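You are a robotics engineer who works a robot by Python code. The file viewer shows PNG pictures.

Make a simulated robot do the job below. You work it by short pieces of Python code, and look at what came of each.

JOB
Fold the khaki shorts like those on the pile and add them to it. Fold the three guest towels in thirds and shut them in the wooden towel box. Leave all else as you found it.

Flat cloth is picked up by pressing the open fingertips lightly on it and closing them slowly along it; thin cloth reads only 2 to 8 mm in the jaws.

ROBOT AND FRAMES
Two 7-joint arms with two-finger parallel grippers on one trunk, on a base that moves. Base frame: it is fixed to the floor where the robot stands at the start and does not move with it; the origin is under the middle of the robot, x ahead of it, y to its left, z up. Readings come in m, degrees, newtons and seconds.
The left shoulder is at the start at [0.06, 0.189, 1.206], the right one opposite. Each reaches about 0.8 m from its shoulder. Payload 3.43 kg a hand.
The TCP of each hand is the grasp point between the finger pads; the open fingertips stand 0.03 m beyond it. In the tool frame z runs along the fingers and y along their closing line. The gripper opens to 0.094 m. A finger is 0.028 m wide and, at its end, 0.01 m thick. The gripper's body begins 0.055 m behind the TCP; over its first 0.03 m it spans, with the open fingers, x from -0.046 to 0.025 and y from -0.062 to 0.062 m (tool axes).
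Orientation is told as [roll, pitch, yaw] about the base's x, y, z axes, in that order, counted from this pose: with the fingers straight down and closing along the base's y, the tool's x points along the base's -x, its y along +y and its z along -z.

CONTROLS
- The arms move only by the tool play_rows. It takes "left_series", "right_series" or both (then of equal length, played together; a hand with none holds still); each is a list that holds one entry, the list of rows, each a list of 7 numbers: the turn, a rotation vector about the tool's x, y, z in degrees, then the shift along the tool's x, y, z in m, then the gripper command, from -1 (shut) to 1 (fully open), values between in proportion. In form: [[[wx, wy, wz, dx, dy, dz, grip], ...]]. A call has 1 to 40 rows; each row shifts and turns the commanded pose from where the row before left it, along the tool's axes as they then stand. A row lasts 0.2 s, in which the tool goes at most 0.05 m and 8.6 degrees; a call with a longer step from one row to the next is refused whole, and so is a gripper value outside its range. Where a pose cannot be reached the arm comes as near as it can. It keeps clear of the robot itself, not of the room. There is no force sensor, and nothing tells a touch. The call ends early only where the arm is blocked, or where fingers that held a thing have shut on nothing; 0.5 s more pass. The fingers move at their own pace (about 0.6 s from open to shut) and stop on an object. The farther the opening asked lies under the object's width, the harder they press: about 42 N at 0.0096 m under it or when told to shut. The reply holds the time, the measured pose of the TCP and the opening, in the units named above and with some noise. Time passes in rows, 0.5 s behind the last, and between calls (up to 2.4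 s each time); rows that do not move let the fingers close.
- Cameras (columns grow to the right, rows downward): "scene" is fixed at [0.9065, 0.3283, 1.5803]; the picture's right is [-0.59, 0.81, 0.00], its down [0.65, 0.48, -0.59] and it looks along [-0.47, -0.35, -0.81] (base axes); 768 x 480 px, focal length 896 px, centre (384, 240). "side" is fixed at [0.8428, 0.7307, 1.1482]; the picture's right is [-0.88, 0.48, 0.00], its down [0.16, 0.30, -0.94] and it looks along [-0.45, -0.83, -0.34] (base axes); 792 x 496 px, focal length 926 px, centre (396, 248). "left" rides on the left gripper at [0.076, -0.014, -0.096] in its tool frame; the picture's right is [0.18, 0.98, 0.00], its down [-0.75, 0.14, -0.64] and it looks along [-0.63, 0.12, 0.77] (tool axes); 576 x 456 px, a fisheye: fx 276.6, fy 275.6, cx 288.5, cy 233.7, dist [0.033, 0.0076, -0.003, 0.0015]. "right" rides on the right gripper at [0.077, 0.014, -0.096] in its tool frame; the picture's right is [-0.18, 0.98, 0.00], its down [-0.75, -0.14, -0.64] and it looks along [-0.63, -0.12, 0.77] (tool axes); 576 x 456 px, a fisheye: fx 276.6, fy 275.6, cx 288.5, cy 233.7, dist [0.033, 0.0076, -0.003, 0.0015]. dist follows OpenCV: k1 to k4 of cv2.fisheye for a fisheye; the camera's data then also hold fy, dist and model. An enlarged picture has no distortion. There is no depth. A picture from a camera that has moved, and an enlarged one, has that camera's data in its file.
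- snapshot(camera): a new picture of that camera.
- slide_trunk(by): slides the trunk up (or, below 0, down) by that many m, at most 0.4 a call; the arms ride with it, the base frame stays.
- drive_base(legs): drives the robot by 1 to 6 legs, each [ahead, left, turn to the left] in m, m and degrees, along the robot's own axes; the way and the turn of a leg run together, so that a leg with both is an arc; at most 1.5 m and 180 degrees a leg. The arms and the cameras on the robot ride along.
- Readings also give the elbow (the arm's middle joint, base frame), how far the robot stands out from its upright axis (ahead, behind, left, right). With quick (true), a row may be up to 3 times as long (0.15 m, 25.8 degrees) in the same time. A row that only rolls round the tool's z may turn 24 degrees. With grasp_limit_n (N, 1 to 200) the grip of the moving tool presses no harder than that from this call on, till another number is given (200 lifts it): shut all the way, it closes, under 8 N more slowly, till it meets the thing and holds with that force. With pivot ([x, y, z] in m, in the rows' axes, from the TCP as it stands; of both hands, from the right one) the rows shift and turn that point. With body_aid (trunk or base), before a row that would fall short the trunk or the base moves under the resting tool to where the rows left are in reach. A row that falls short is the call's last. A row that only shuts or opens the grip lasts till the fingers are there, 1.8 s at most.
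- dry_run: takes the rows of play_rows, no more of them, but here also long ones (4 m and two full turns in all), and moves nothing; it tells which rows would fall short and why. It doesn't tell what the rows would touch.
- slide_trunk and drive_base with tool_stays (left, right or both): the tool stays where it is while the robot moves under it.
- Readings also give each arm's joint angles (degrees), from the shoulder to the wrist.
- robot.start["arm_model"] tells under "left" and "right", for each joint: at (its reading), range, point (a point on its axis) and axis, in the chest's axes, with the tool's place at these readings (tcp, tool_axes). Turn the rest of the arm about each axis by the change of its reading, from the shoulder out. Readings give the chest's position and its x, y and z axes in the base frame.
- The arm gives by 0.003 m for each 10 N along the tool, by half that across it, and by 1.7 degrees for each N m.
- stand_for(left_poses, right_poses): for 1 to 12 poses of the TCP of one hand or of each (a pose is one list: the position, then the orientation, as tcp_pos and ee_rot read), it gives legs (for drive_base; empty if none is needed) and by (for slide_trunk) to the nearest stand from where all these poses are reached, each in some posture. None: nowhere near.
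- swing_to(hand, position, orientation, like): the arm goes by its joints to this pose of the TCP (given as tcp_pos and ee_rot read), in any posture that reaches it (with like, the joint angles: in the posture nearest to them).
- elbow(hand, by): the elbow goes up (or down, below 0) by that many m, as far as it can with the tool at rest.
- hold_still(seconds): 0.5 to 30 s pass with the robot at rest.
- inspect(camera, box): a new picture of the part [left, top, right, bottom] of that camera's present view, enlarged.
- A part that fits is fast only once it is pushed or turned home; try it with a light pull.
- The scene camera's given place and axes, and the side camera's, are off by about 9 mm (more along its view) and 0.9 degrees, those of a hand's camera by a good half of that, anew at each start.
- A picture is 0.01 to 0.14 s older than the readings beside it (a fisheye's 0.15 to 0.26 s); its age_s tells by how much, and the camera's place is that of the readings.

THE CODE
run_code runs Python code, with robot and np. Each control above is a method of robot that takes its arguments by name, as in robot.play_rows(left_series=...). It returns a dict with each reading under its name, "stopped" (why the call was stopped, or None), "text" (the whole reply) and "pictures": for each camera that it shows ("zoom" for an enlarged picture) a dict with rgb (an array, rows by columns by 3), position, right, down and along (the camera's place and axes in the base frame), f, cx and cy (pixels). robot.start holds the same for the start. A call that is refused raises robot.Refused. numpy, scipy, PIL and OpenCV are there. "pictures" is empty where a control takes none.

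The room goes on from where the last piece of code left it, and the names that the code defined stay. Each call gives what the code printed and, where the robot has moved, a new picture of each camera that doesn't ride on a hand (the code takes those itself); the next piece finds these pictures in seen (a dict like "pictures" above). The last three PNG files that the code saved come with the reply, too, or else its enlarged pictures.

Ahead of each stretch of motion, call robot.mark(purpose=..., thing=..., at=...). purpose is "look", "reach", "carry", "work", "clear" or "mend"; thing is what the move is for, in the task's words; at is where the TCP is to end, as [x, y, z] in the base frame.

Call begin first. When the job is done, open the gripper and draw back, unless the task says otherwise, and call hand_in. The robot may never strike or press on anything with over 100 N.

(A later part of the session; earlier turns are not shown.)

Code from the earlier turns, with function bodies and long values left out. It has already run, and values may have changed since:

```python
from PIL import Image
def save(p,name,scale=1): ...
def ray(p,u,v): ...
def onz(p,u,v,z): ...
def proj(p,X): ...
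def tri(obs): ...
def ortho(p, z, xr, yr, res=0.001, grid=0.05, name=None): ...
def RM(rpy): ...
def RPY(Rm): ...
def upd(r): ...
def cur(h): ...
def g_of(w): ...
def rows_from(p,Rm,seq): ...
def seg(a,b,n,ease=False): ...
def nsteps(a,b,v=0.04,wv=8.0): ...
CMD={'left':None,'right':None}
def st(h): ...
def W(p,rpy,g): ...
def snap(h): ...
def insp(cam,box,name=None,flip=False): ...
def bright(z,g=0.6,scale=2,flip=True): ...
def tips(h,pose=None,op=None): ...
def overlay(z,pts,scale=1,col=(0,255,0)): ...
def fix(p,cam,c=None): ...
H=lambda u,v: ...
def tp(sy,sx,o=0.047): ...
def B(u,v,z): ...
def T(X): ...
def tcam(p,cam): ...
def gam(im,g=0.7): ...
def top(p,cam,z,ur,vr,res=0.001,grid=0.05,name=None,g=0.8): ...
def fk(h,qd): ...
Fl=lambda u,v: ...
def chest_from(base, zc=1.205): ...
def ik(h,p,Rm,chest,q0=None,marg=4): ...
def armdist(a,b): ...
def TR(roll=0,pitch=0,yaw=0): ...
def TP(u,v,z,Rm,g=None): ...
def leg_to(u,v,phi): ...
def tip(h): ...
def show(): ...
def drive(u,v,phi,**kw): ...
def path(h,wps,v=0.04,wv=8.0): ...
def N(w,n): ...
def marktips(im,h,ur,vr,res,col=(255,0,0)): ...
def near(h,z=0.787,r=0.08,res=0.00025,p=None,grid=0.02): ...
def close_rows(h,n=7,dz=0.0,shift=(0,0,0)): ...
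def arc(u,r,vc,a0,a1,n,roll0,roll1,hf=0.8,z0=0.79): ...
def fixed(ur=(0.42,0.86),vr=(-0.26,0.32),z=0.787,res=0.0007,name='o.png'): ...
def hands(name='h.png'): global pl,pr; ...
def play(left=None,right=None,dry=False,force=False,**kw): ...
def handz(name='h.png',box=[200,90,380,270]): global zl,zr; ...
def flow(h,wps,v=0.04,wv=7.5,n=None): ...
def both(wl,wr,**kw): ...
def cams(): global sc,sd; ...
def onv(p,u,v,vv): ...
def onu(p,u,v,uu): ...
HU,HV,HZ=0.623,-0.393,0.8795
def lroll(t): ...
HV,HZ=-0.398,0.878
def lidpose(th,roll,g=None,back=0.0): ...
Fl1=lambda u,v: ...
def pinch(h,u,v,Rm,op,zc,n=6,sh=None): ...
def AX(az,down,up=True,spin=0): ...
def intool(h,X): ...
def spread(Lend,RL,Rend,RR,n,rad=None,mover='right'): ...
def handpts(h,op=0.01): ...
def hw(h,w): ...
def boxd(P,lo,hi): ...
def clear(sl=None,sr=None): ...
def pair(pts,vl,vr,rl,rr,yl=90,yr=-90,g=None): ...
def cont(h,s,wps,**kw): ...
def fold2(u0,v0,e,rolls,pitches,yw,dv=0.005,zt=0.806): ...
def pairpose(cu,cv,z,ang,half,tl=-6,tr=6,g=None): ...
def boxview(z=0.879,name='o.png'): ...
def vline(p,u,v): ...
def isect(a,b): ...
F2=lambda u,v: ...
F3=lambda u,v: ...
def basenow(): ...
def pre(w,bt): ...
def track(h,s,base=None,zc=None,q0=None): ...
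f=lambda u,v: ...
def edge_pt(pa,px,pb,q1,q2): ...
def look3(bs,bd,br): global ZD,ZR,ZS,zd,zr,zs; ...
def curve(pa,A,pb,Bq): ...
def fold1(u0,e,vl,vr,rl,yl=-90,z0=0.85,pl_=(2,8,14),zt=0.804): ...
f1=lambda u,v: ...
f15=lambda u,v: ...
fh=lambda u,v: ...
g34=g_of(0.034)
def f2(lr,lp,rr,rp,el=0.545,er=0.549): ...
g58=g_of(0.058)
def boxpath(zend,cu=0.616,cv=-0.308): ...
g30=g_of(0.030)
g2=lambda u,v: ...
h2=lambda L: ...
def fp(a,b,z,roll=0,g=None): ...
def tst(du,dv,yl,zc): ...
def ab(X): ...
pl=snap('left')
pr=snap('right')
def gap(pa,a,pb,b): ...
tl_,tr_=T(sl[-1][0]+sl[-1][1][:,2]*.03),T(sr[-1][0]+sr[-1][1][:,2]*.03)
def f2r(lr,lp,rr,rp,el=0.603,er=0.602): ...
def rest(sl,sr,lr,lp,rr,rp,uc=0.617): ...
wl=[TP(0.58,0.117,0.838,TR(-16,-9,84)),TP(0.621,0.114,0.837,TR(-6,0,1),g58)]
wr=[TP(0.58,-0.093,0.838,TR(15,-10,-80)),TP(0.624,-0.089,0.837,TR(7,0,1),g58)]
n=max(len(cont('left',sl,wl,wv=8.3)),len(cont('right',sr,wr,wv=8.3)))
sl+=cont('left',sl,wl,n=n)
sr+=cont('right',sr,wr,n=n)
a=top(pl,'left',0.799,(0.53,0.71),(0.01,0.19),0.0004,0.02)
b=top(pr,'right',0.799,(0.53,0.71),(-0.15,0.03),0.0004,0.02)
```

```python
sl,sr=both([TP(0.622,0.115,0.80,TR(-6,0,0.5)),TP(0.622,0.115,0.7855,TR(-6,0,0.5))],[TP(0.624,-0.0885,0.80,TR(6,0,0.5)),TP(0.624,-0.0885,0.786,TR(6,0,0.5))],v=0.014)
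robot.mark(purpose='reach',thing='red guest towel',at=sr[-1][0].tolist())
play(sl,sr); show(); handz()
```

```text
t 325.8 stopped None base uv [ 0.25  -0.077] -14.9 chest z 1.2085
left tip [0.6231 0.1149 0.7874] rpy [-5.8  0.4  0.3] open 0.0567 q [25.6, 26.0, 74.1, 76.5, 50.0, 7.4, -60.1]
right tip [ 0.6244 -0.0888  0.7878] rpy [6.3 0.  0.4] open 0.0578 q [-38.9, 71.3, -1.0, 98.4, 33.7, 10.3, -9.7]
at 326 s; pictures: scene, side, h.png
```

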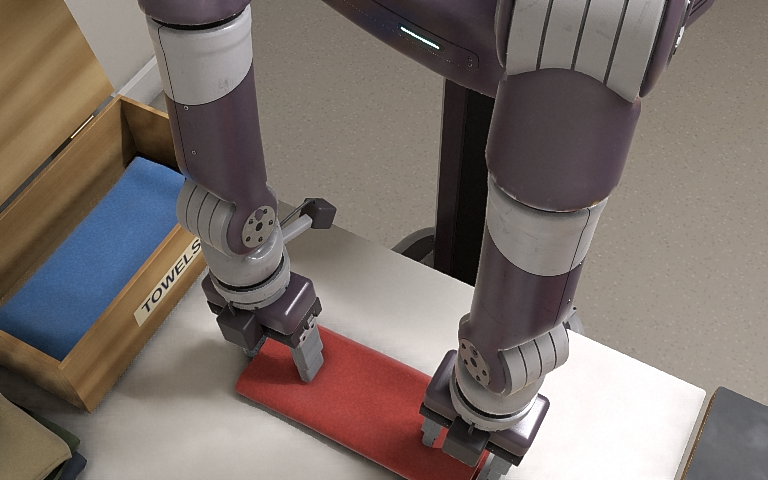

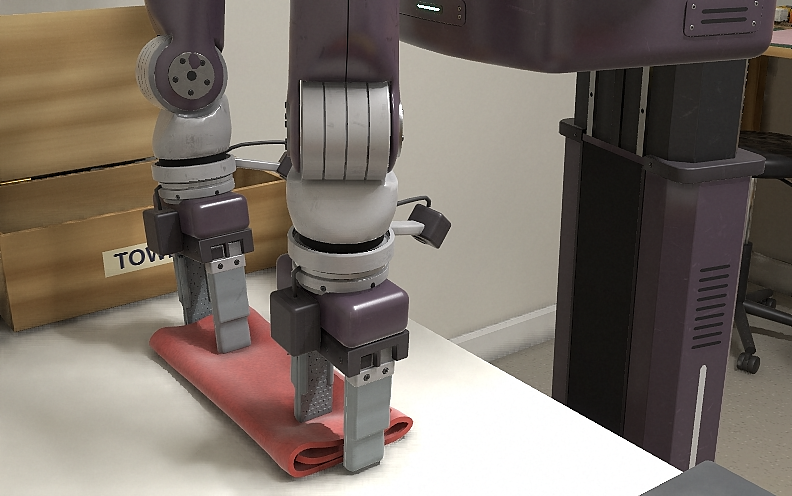

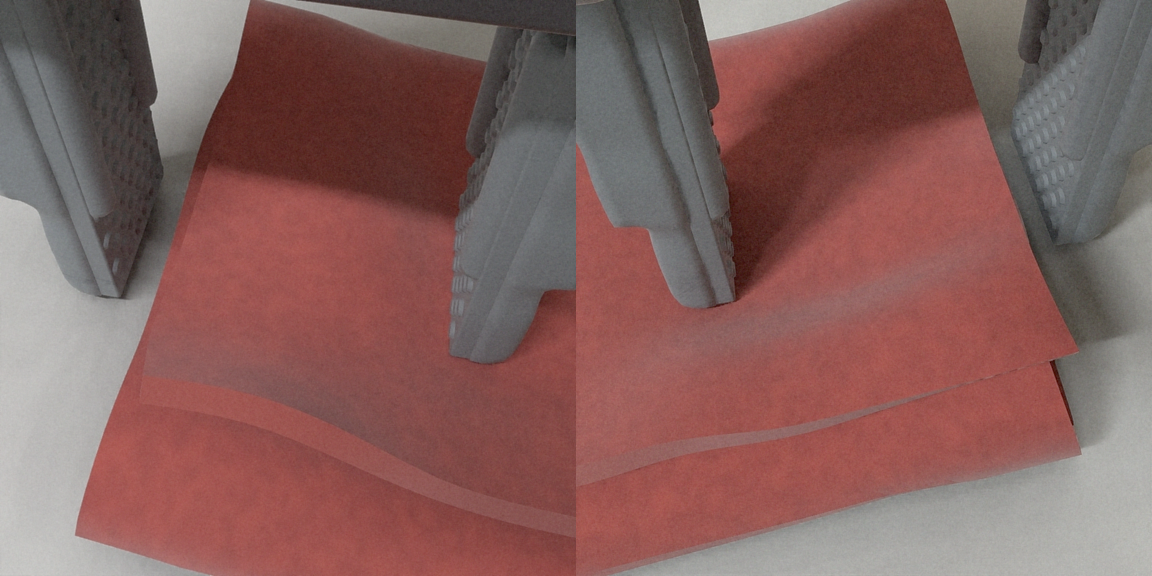

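```python
sl=close_rows('left',6,-0.001,(0,-0.021,0))[:-1]; sr=close_rows('right',6,-0.001,(0,0.021,0))[:-1]
play(sl,sr); show(); handz()
w1=[pairpose(0.626,0.01,0.825,-2,0.081),pairpose(0.635,-0.07,0.93,-32,0.082,-5,6),pairpose(0.63,-0.22,0.945,-70,0.082,-3,5),pairpose(0.62,-0.304,0.925,-90,0.083,-1,4)]
w2=[pairpose(0.616,-0.307,0.88,-90,0.086,-1,3),pairpose(0.615,-0.307,0.832,-90,0.09,-1,1)]
sl,sr=both([w[0] for w in w1],[w[1] for w in w1],v=0.032)
a,b=sl+cont('left',sl,[w[0] for w in w2],n=5),sr+cont('right',sr,[w[1] for w in w2],n=5)
print(len(sl),clear(a,b),play(a,b,dry=True))
print([x[0].tolist() for x in track('left',a)][::4]); print([x[0].tolist() for x in track('right',b)][::4])
```

```text
!! left off by [0.0023 0.0007 0.0043]
!! right off by [0.0011 0.0002 0.0043]
t 327.4 stopped None base uv [ 0.25  -0.077] -14.9 chest z 1.2083
left tip [0.6244 0.0947 0.7887] rpy [-5.5 -0.1  0.1] open 0.0116 q [21.1, 24.4, 75.9, 76.0, 52.5, 6.9, -58.2]
right tip [ 0.6252 -0.0674  0.7893] rpy [ 6.2 -0.3  0.3] open 0.0086 q [-41.7, 72.6, -2.8, 97.1, 28.3, 11.5, -1.3]
16 {'LboxR': (0.047, 20), 'LboxF': (0.036, 20), 'Llid1': (0.042, 19), 'Lz': (0.026, 0), 'RboxR': (0.047, 20), 'RboxN': (0.029, 20), 'Rlid1': (0.042, 20), 'Rz': (0.022, 0)} every row is in reach
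[[21.0, 23.0, 70.0, 82.0, 50.0, 8.0, -57.0], [9.0, 23.0, 38.0, 104.0, 18.0, 17.0, -34.0], [-10.0, 30.0, 29.0, 92.0, 8.0, 30.0, -32.0], [-26.0, 45.0, 20.0, 73.0, 3.0, 43.0, -37.0], [-33.0, 62.0, 13.0, 56.0, 1.0, 50.0, -42.0], [-33.0, 74.0, 12.0, 48.0, 1.0, 47.0, -43.0]]
[[-41.0, 70.0, -4.0, 99.0, 25.0, 13.0, 3.0], [-38.0, 52.0, -5.0, 118.0, 22.0, 12.0, 23.0], [-29.0, 41.0, -3.0, 132.0, 27.0, 6.0, 36.0], [-17.0, 31.0, 9.0, 134.0, 40.0, 2.0, 36.0], [-8.0, 21.0, 37.0, 118.0, 46.0, 1.0, 38.0], [-8.0, 24.0, 60.0, 95.0, 46.0, 0.0, 37.0]]
at 327 s; pictures: scene, side, h.png
```

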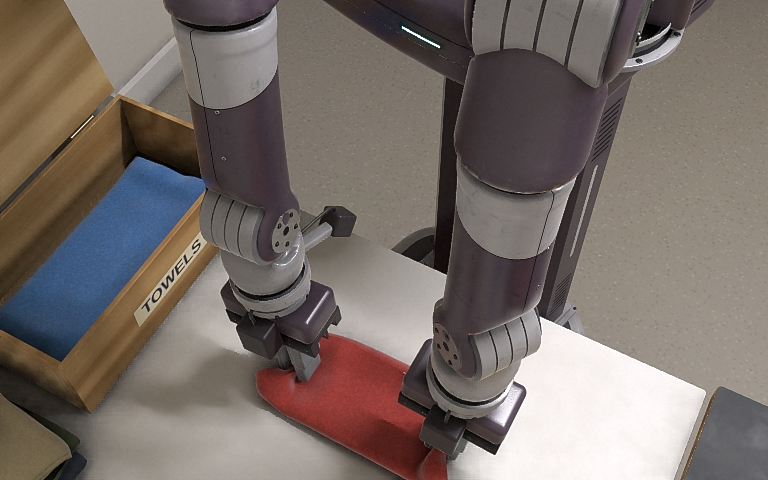

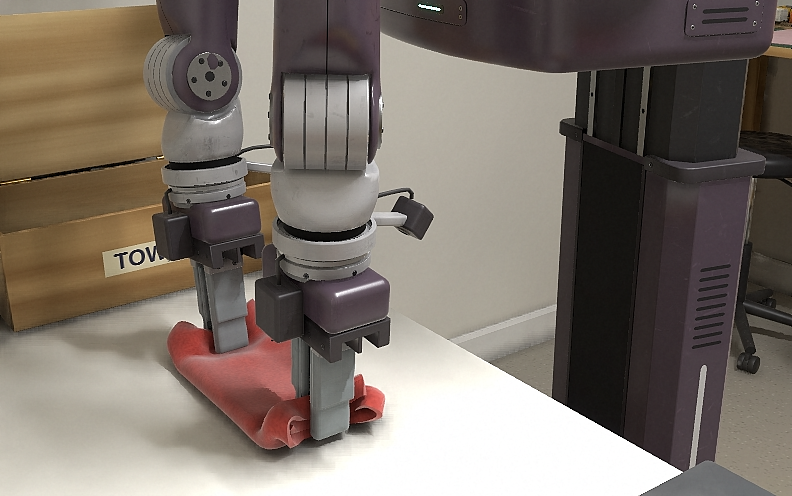

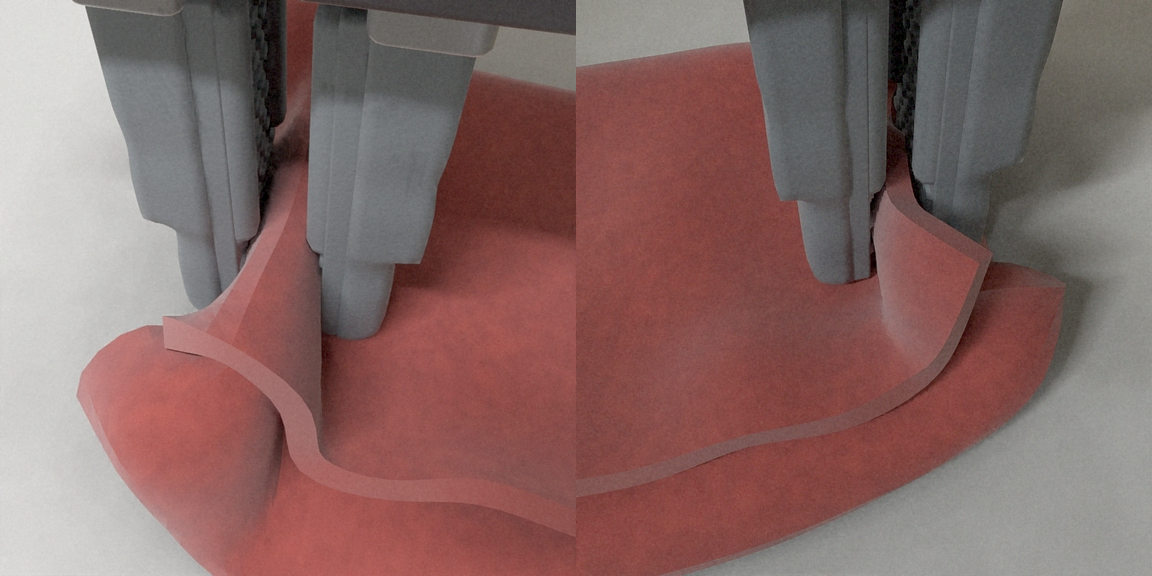

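```python
SL,SR=sl,sr
robot.mark(purpose='carry',thing='red guest towel',at=w2[-1][1][0].tolist())
play(SL[:6],SR[:6]); show(); hands()
```

```text
t 329.3 stopped None base uv [ 0.25  -0.077] -14.9 chest z 1.2063
left tip [0.6773 0.0058 0.928 ] rpy [ -5.1   0.2 -29.9] open 0.0105 q [3.7, 33.7, 16.0, 115.2, 15.7, 17.5, -33.6]
right tip [ 0.5965 -0.1272  0.9248] rpy [  6.2   0.  -27.2] open 0.0067 q [-36.2, 40.4, 6.5, 117.8, 21.5, 11.3, 27.5]
at 329 s; pictures: scene, side, h.png
```

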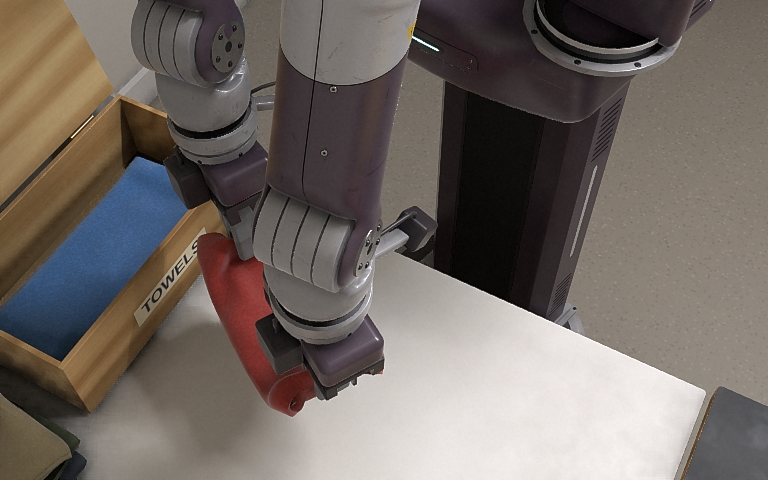

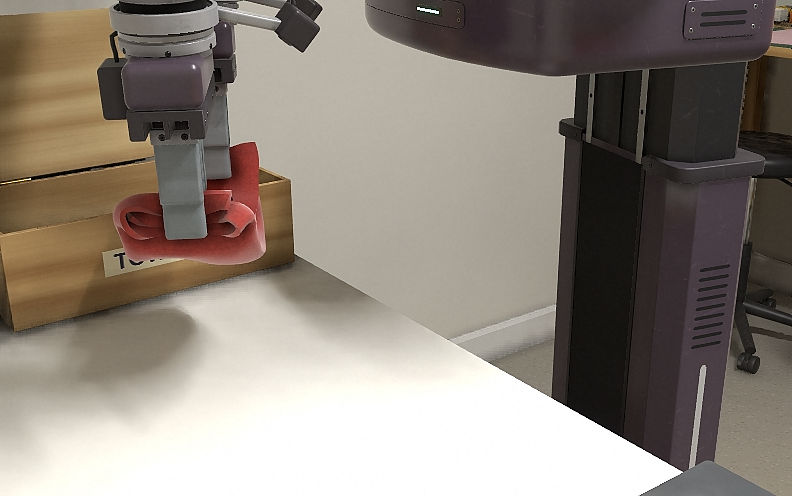

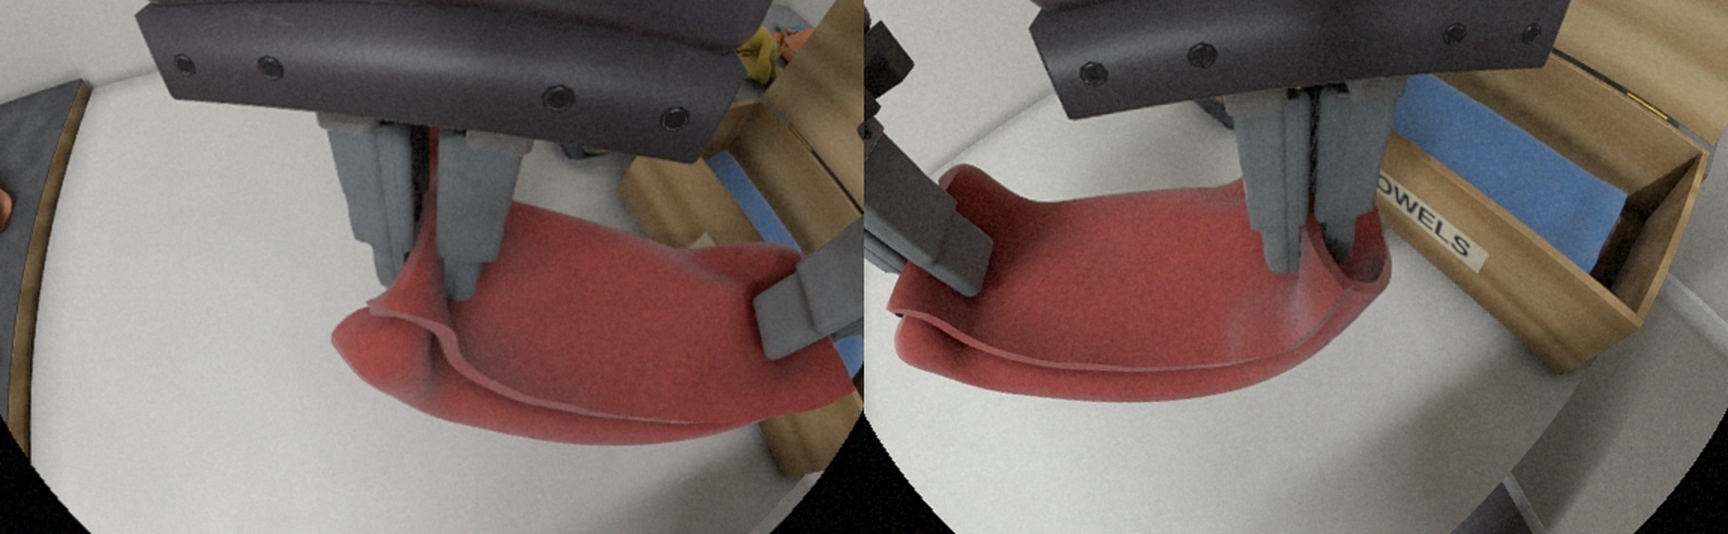

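```python
w1=[pairpose(0.634,-0.14,0.947,-50,0.085,-4,5),pairpose(0.63,-0.22,0.948,-70,0.085,-3,5),pairpose(0.62,-0.304,0.928,-90,0.085,-1,4)]
sl,sr=both([w[0] for w in w1],[w[1] for w in w1],v=0.032)
print(len(sl),clear(sl,sr))
play(sl,sr); show(); boxview(0.879)
```

```text
11 {}
t 332.7 stopped None base uv [ 0.25  -0.077] -14.9 chest z 1.2066
left tip [ 0.7046 -0.305   0.9259] rpy [ -1.4   0.3 -90.2] open 0.01 q [-33.2, 63.9, 0.5, 66.6, 1.1, 49.9, -42.6]
right tip [ 0.5353 -0.3047  0.9283] rpy [  4.1  -0.2 -89.8] open 0.0062 q [-9.1, 22.4, 26.8, 126.3, 36.6, 0.4, 47.2]
at 333 s; pictures: scene, side, o.png
```

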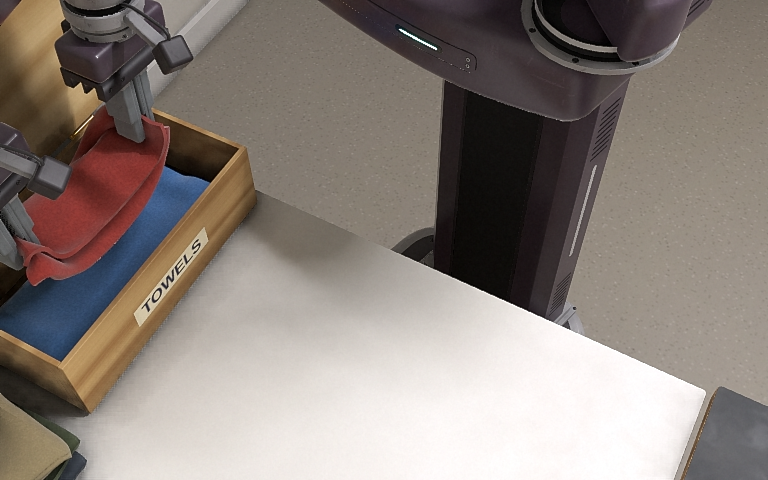

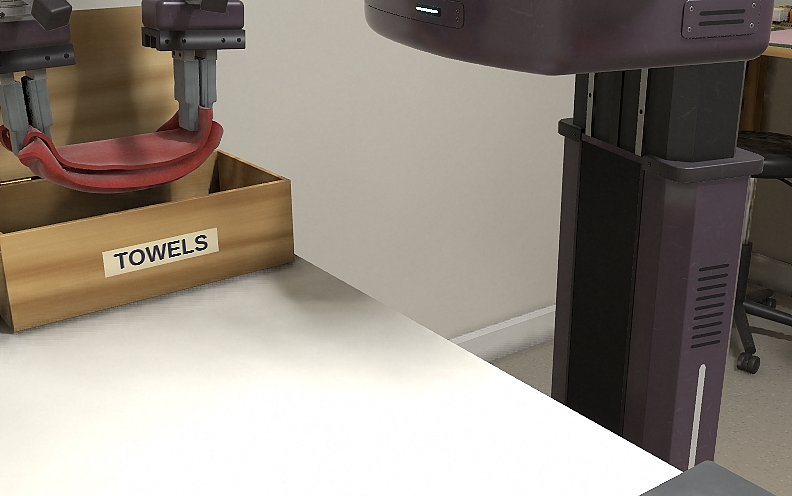

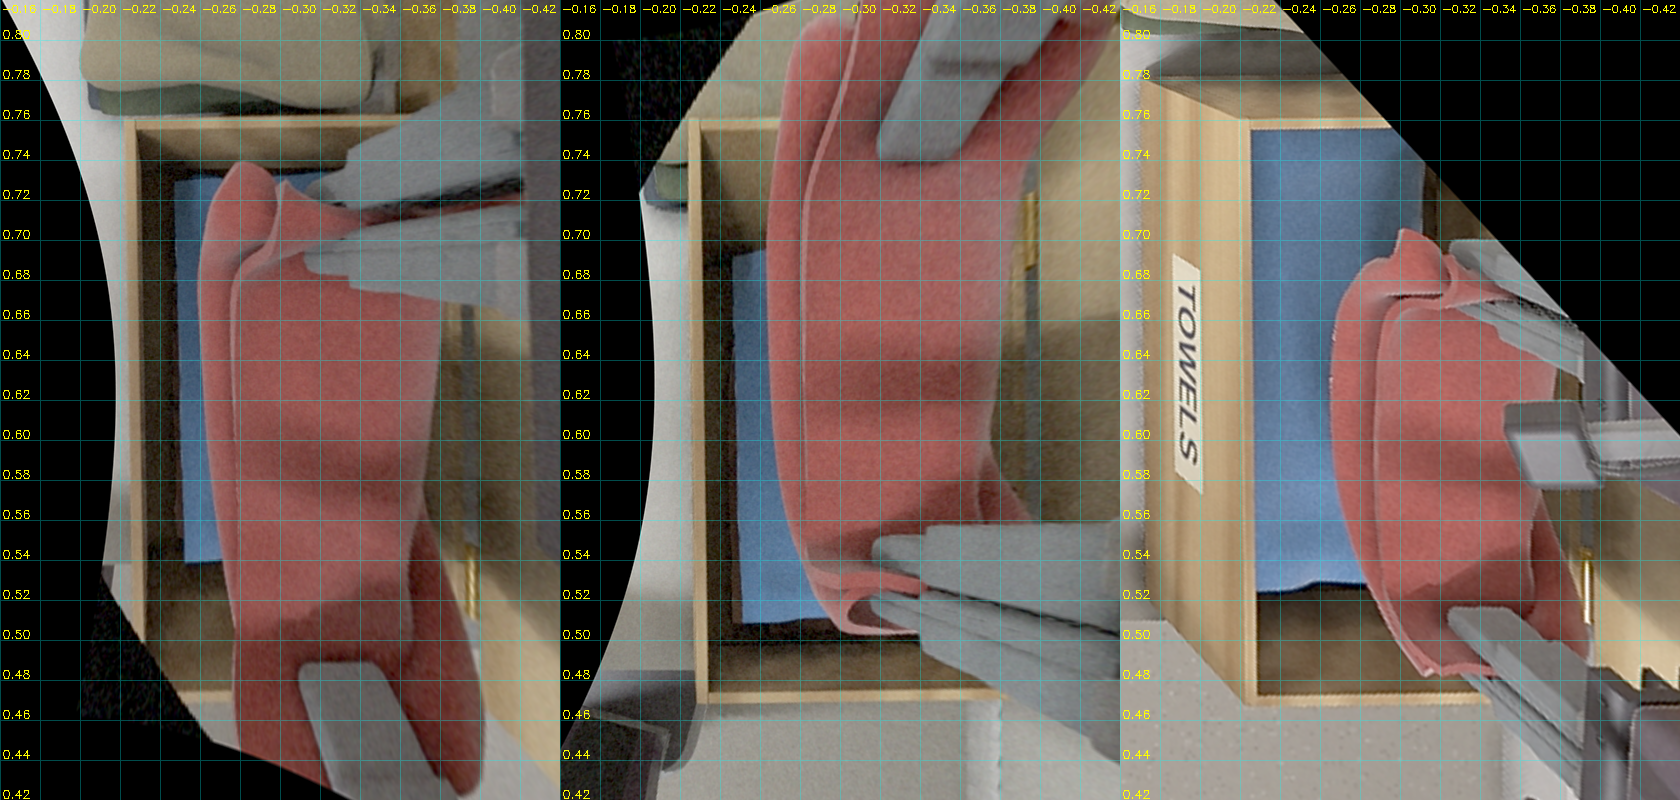

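```python
w2=[pairpose(0.617,-0.305,0.88,-90,0.088,-1,3),pairpose(0.616,-0.305,0.832,-90,0.091,-1,1)]
sl,sr=both([w[0] for w in w2],[w[1] for w in w2],v=0.025)
print(len(sl),clear(sl,sr))
play(sl,sr); show(); boxview(0.83); handz()
```

```text
4 {'LboxR': (0.049, 3), 'LboxF': (0.034, 3), 'Llid1': (0.044, 2), 'Lz': (0.049, 3), 'RboxR': (0.049, 3), 'RboxN': (0.029, 3), 'Rlid1': (0.044, 2), 'Rz': (0.049, 3)}
t 334.2 stopped None base uv [ 0.25  -0.077] -14.9 chest z 1.2068
left tip [ 0.7041 -0.3056  0.83  ] rpy [ -1.7   0.3 -90.4] open 0.01 q [-33.1, 77.1, 2.0, 57.3, 1.5, 44.8, -43.2]
right tip [ 0.5278 -0.3054  0.8337] rpy [  2.    0.1 -89.9] open 0.0065 q [-8.8, 19.8, 64.3, 93.6, 38.6, 0.4, 45.0]
at 335 s; pictures: scene, side, o.png, h.png
```

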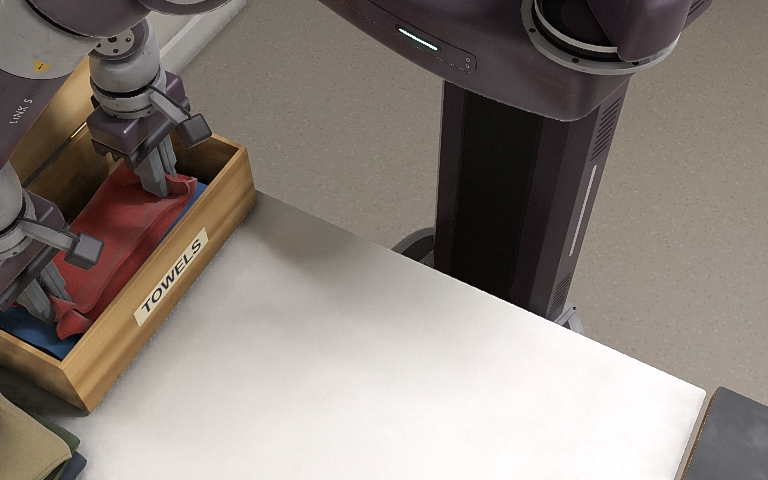

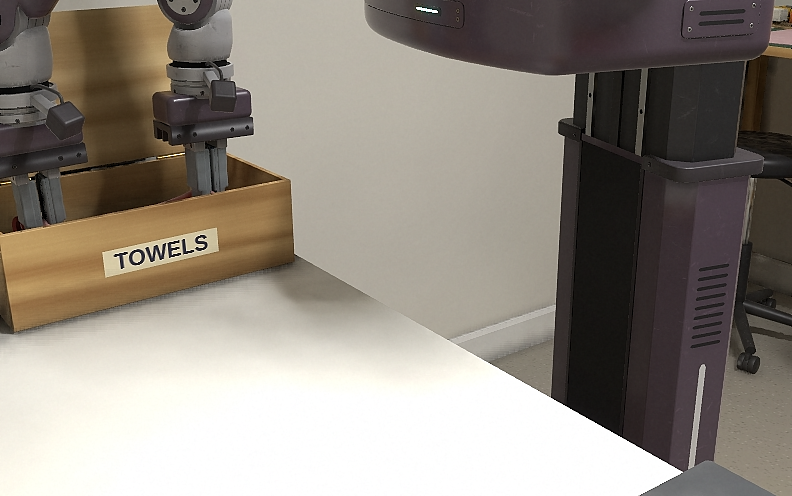

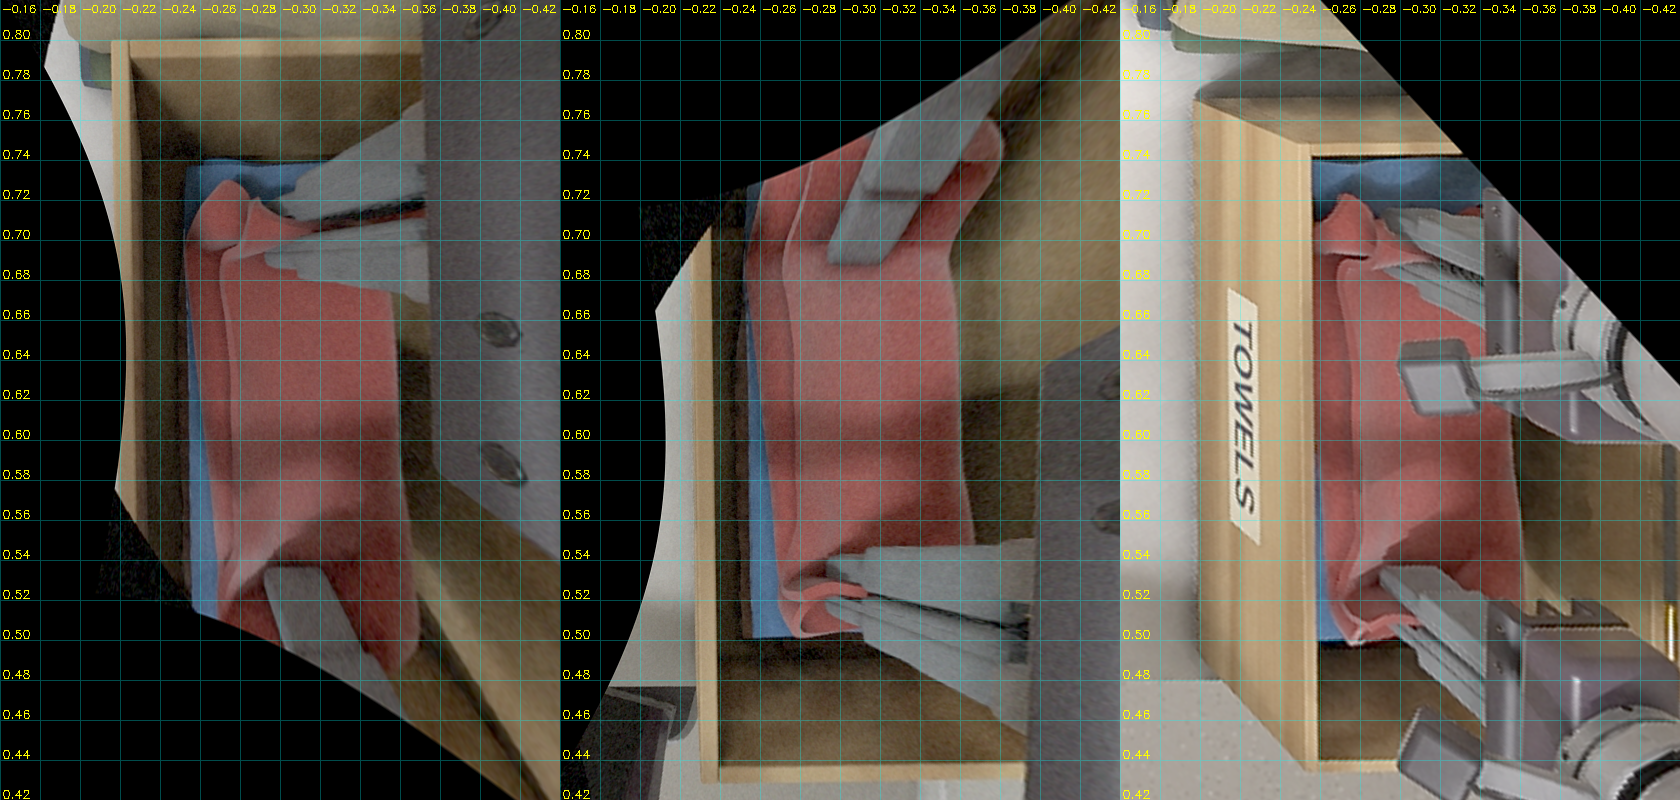

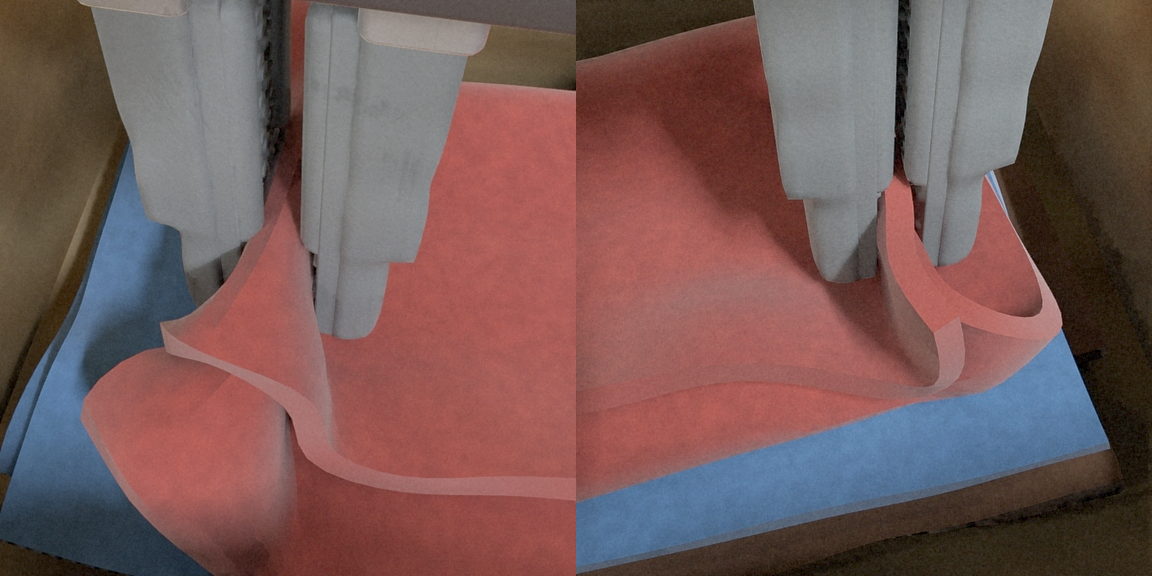

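```python
a=pairpose(0.616,-0.305,0.836,-90,0.099,-1,1,g30); b=pairpose(0.617,-0.303,0.905,-90,0.099,-1,1,g30)
sl=path('left',[N(a[0],2)]); sr=path('right',[N(a[1],2)])
sl+=cont('left',sl,[b[0]],v=0.025); sr+=cont('right',sr,[b[1]],v=0.025)
print(len(sl),clear(sl,sr))
robot.mark(purpose='clear',thing='red guest towel',at=sr[-1][0].tolist())
play(sl,sr); show(); boxview(0.835); hands()
```

```text
5 {'LboxF': (0.011, 1), 'Llid1': (0.044, 0), 'RboxN': (0.006, 1), 'Rlid1': (0.044, 1)}
t 336.0 stopped None base uv [ 0.25  -0.077] -14.9 chest z 1.2066
left tip [ 0.716  -0.3039  0.9026] rpy [ -1.    0.1 -90.4] open 0.03 q [-32.3, 67.5, 1.5, 62.5, 0.8, 49.1, -43.6]
right tip [ 0.5177 -0.3028  0.9052] rpy [  1.1   0.3 -90. ] open 0.0305 q [-9.0, 22.1, 35.1, 121.2, 37.4, 0.5, 46.6]
at 336 s; pictures: scene, side, o.png, h.png
```

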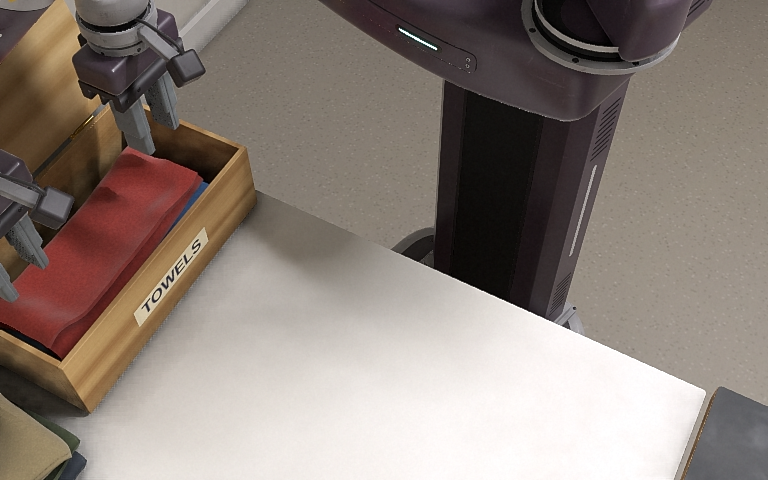

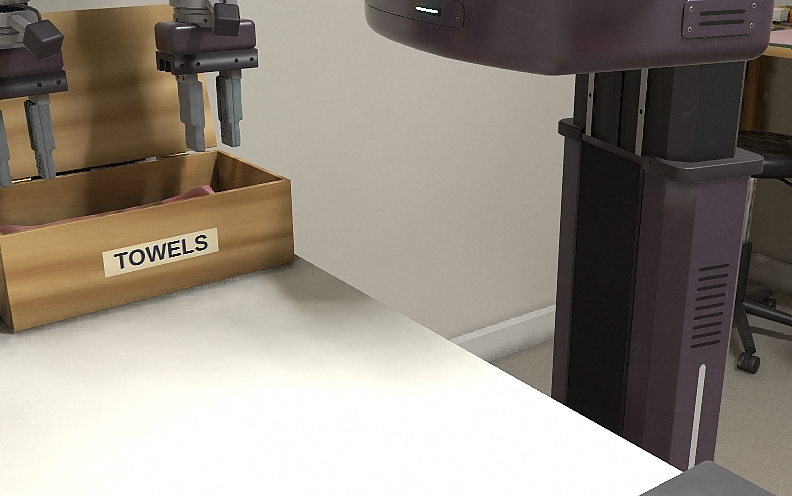

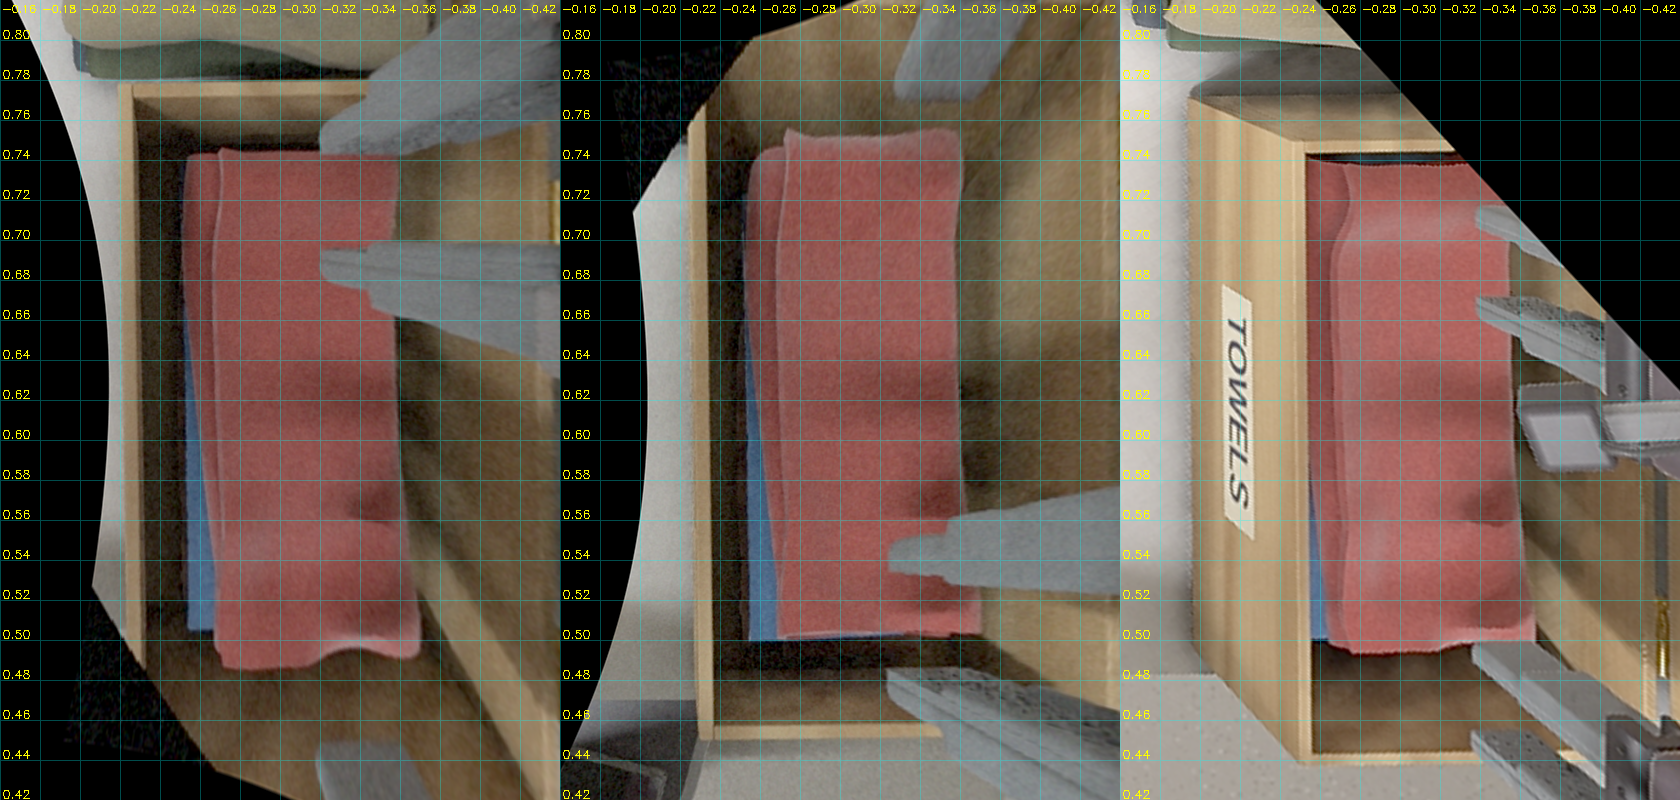

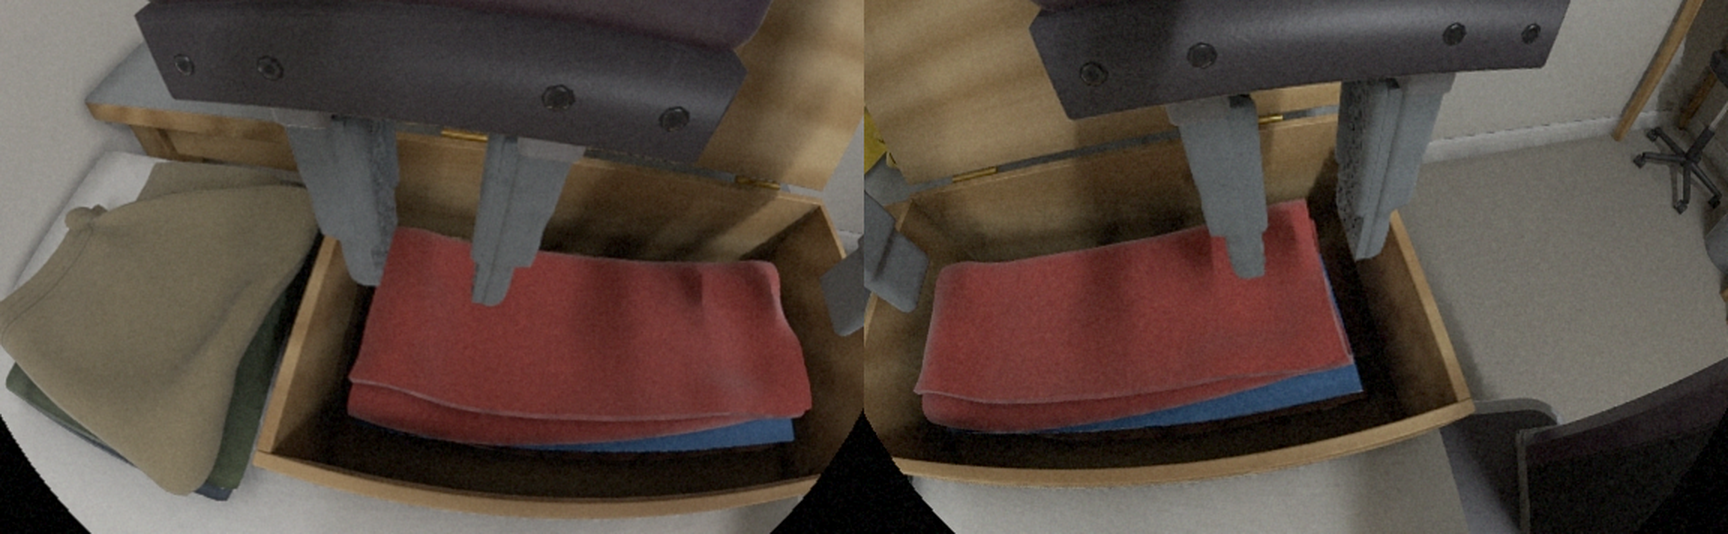

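```python
print(HU,HV,HZ)
zl=insp('left',[20,180,340,330]); zr=insp('right',[250,180,560,330])
a1=insp('left',[235,235,295,295]); a2=insp('left',[40,205,100,265]); b1=insp('right',[470,210,530,270]); b2=insp('right',[275,245,335,305])
Image.fromarray(np.vstack([np.hstack([np.array(bright(k,0.6,1)) for k in (a1,a2)]),np.hstack([np.array(bright(k,0.6,1)) for k in (b1,b2)])])).save('h.png')
```

```text
0.623 -0.398 0.878
at 336 s; pictures: h.png
```

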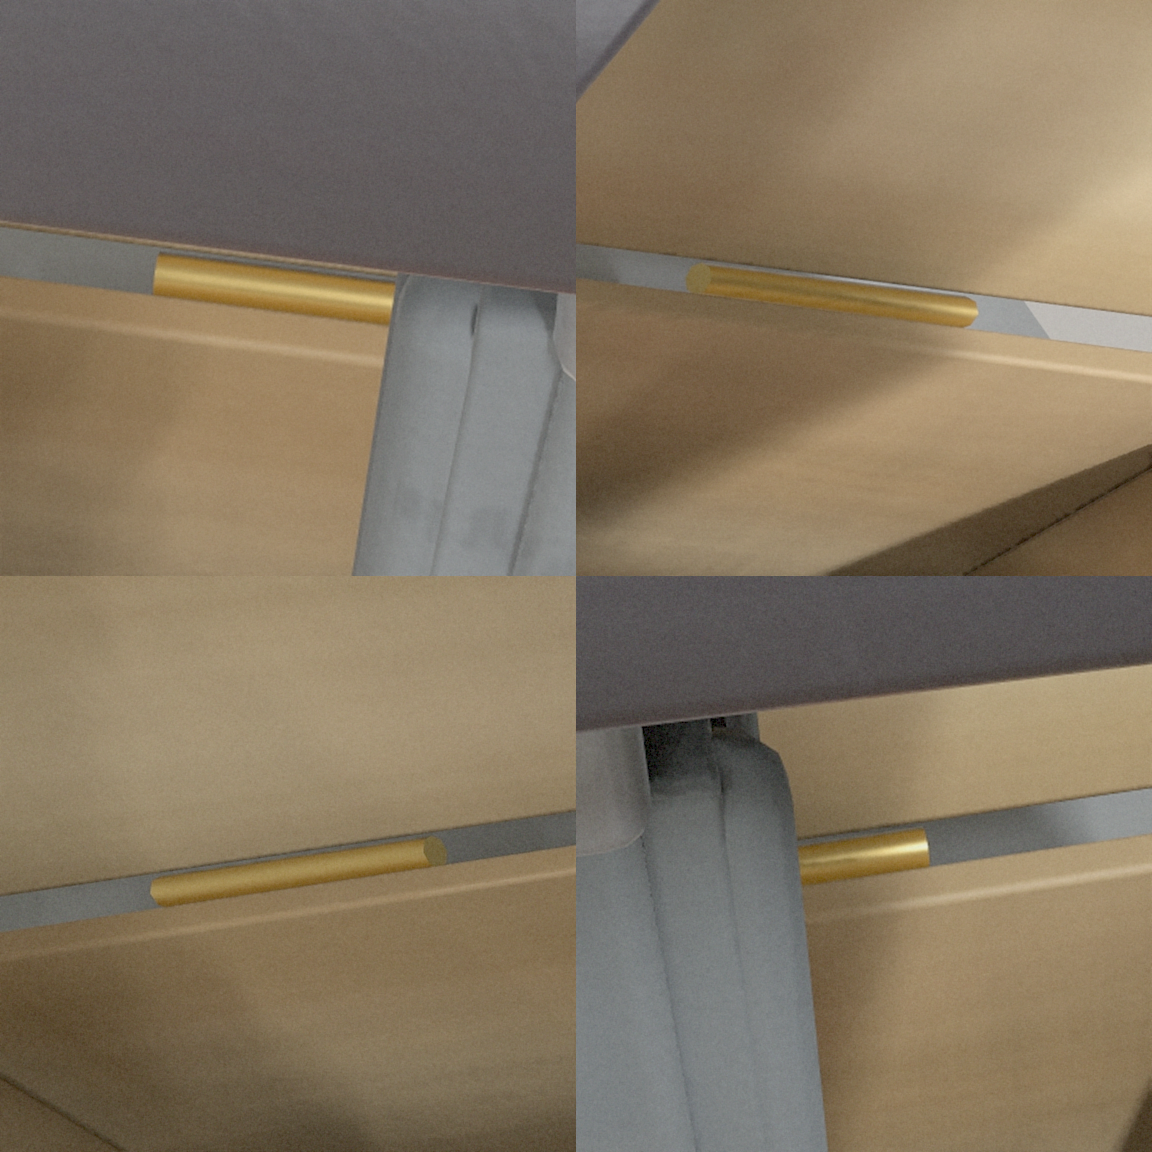

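```python
A1,A2,B1,B2=tcam(a1,'left'),tcam(a2,'left'),tcam(b1,'right'),tcam(b2,'right')
print(tri([(A1,*f(157,274)),(B1,*f(160,892-576))]),tri([(A2,*f(968,313)),(B2,*f(927,847-576))]))
CMD['left']=CMD['right']=None
wl=[TP(0.715,-0.26,0.935,TR(-2,-3,-90)),TP(0.70,-0.04,0.96,TR(-22,-4,-85),g_of(0.05))]
wr=[TP(0.55,-0.305,0.985,TR(1,-4,-80)),TP(0.60,-0.37,1.075,TR(2,-8,-40)),TP(0.622,-0.47,1.075,TR(4,-5,-2),g_of(0.026)),TP(0.623,-0.487,1.055,TR(10,-2,0))]
sl,sr=both(wl,wr,v=0.035,wv=7.5)
print(len(sl),clear(sl,sr),play(sl,sr,dry=True))
s2=sr+cont('right',sr,[lidpose(105,14,None,0.035),lidpose(105,18)],v=0.02)
arc=[lidpose(th,np.interp(th,[0,25,70,105],[-8,5,20,18])) for th in(95,85,75,65,55,45,35,25,15,7,0)]
print(play(None,s2+arc,dry=True)); print([(x[0].astype(int).tolist(),x[1]) for x in track('right',s2+arc)][::3])
```

```text
(array([ 0.7248, -0.3964,  0.8762]), [0.0007, 0.0007]) (array([ 0.5112, -0.3981,  0.8774]), [0.0, 0.0])
14 {'LboxF': (0.038, 0), 'Rlid2': (0.02, 13)} every row is in reach
Traceback (most recent call last):
  File "code196", line 10, in <module>
    print(play(None,s2+arc,dry=True)); print([(x[0].astype(int).tolist(),x[1]) for x in track('right',s2+arc)][::3])
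          ~~~~^^^^^^^^^^^^^^^^^^^^^^
  File "code24", line 4, in play
    if dry: return _play(left,right,dry=True)
                   ~~~~~^^^^^^^^^^^^^^^^^^^^^
  File "code5", line 10, in play
    args[h]=(rows_from(p,Rm,s),s)
             ~~~~~~~~~^^^^^^^^
  File "code4", line 19, in rows_from
    rows.append([*map(float,w),*map(float,d),float(g)]); p,Rm=q,Q
                                             ~~~~~^^^
TypeError: float() argument must be a string or a real number, not 'NoneType'
at 336 s; pictures: scene, side
```

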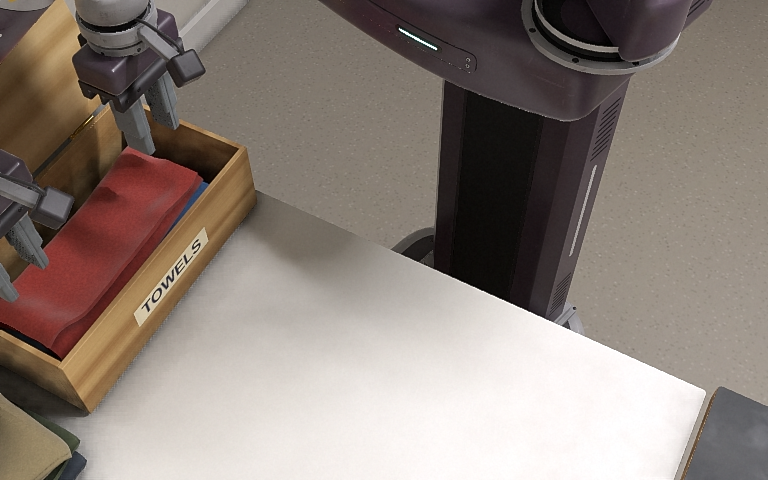

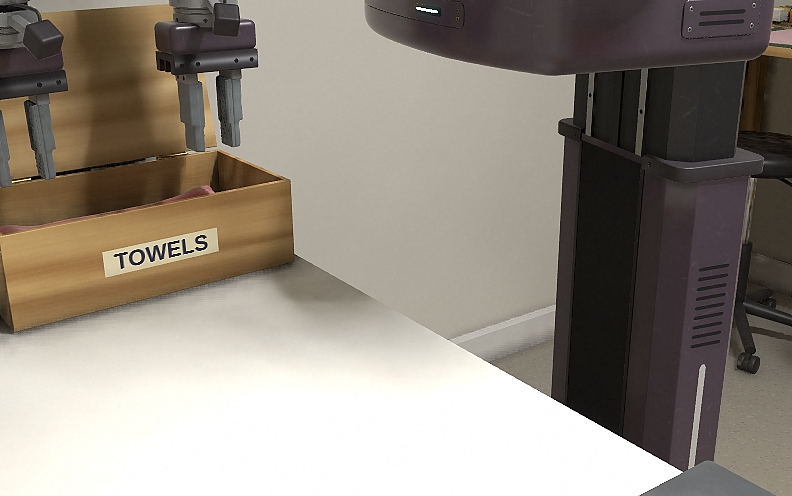

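```python
HU,HV,HZ=0.619,-0.3975,0.8772
g22=g_of(0.022)
for rr in([-8,5,20,18],[-8,3,14,15],[-6,0,10,14]):
    s2=sr+cont('right',sr,[lidpose(105,14,None,0.035),lidpose(105,rr[-1])],v=0.02)
    arc=[lidpose(th,np.interp(th,[0,25,70,105],rr),g22) for th in(95,85,75,65,55,45,35,25,15,7,0)]
    print(rr,play(None,s2+arc,dry=True)); print([(x[0].astype(int).tolist(),x[1]) for x in track('right',s2+arc)][12::2])
```

```text
[-8, 5, 20, 18] right hand would fall short: row 26, 27, 28, 29 (row 26: the arm would meet the other arm; short by 0.006 m and 1.0 degrees; the last pose is in reach with the trunk moved by 0.2 m; with body_aid the robot looks for a place from which the rows are in reach)
[([17, 34, -9, 108, 9, 46, -36], 0.0), ([20, 44, -12, 104, 13, 51, -44], 2.0), ([21, 49, -12, 103, 17, 51, -48], 1.0), ([19, 49, -12, 105, 20, 50, -48], 0.0), ([13, 44, -11, 112, 24, 48, -46], 0.0), ([5, 41, -10, 118, 23, 38, -39], 0.0), ([-6, 41, -8, 122, 18, 28, -25], 0.0), ([-16, 46, -5, 121, -1, 19, 2], 0.0), ([-23, 50, -2, 117, -27, 18, 34], 0.0)]
[-8, 3, 14, 15] right hand would fall short: row 26, 27, 28, 29 (row 26: the arm would meet the other arm; short by 0.013 m and 1.0 degrees; the last pose is in reach with the trunk moved by 0.2 m; with body_aid the robot looks for a place from which the rows are in reach)
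[([17, 34, -9, 108, 9, 46, -36], 0.0), ([20, 44, -12, 104, 13, 51, -44], 2.0), ([20, 48, -12, 103, 16, 50, -46], 0.0), ([17, 46, -11, 107, 17, 47, -45], 0.0), ([11, 42, -10, 113, 19, 43, -40], 0.0), ([2, 39, -8, 119, 17, 35, -32], 0.0), ([-8, 40, -6, 121, 12, 26, -18], 0.0), ([-17, 45, -4, 120, -4, 19, 6], 0.0), ([-23, 50, 0, 116, -27, 18, 34], 0.0)]
[-6, 0, 10, 14] right hand would fall short: row 26, 27, 28, 29 (row 26: the arm would meet the other arm; short by 0.025 m and 2.0 degrees; the last pose is in reach with the trunk moved by 0.2 m; with body_aid the robot looks for a place from which the rows are in reach)
[([17, 34, -9, 108, 9, 46, -36], 0.0), ([20, 44, -12, 104, 13, 51, -44], 2.0), ([20, 48, -12, 103, 15, 49, -46], 0.0), ([16, 46, -11, 108, 15, 45, -43], 0.0), ([9, 41, -10, 115, 15, 40, -36], 0.0), ([0, 38, -8, 120, 12, 33, -25], 0.0), ([-9, 40, -6, 122, 5, 25, -10], 0.0), ([-17, 45, -4, 120, -7, 19, 10], 0.0), ([-22, 50, -1, 117, -22, 16, 28], 0.0)]
at 336 s; pictures: scene, side
```

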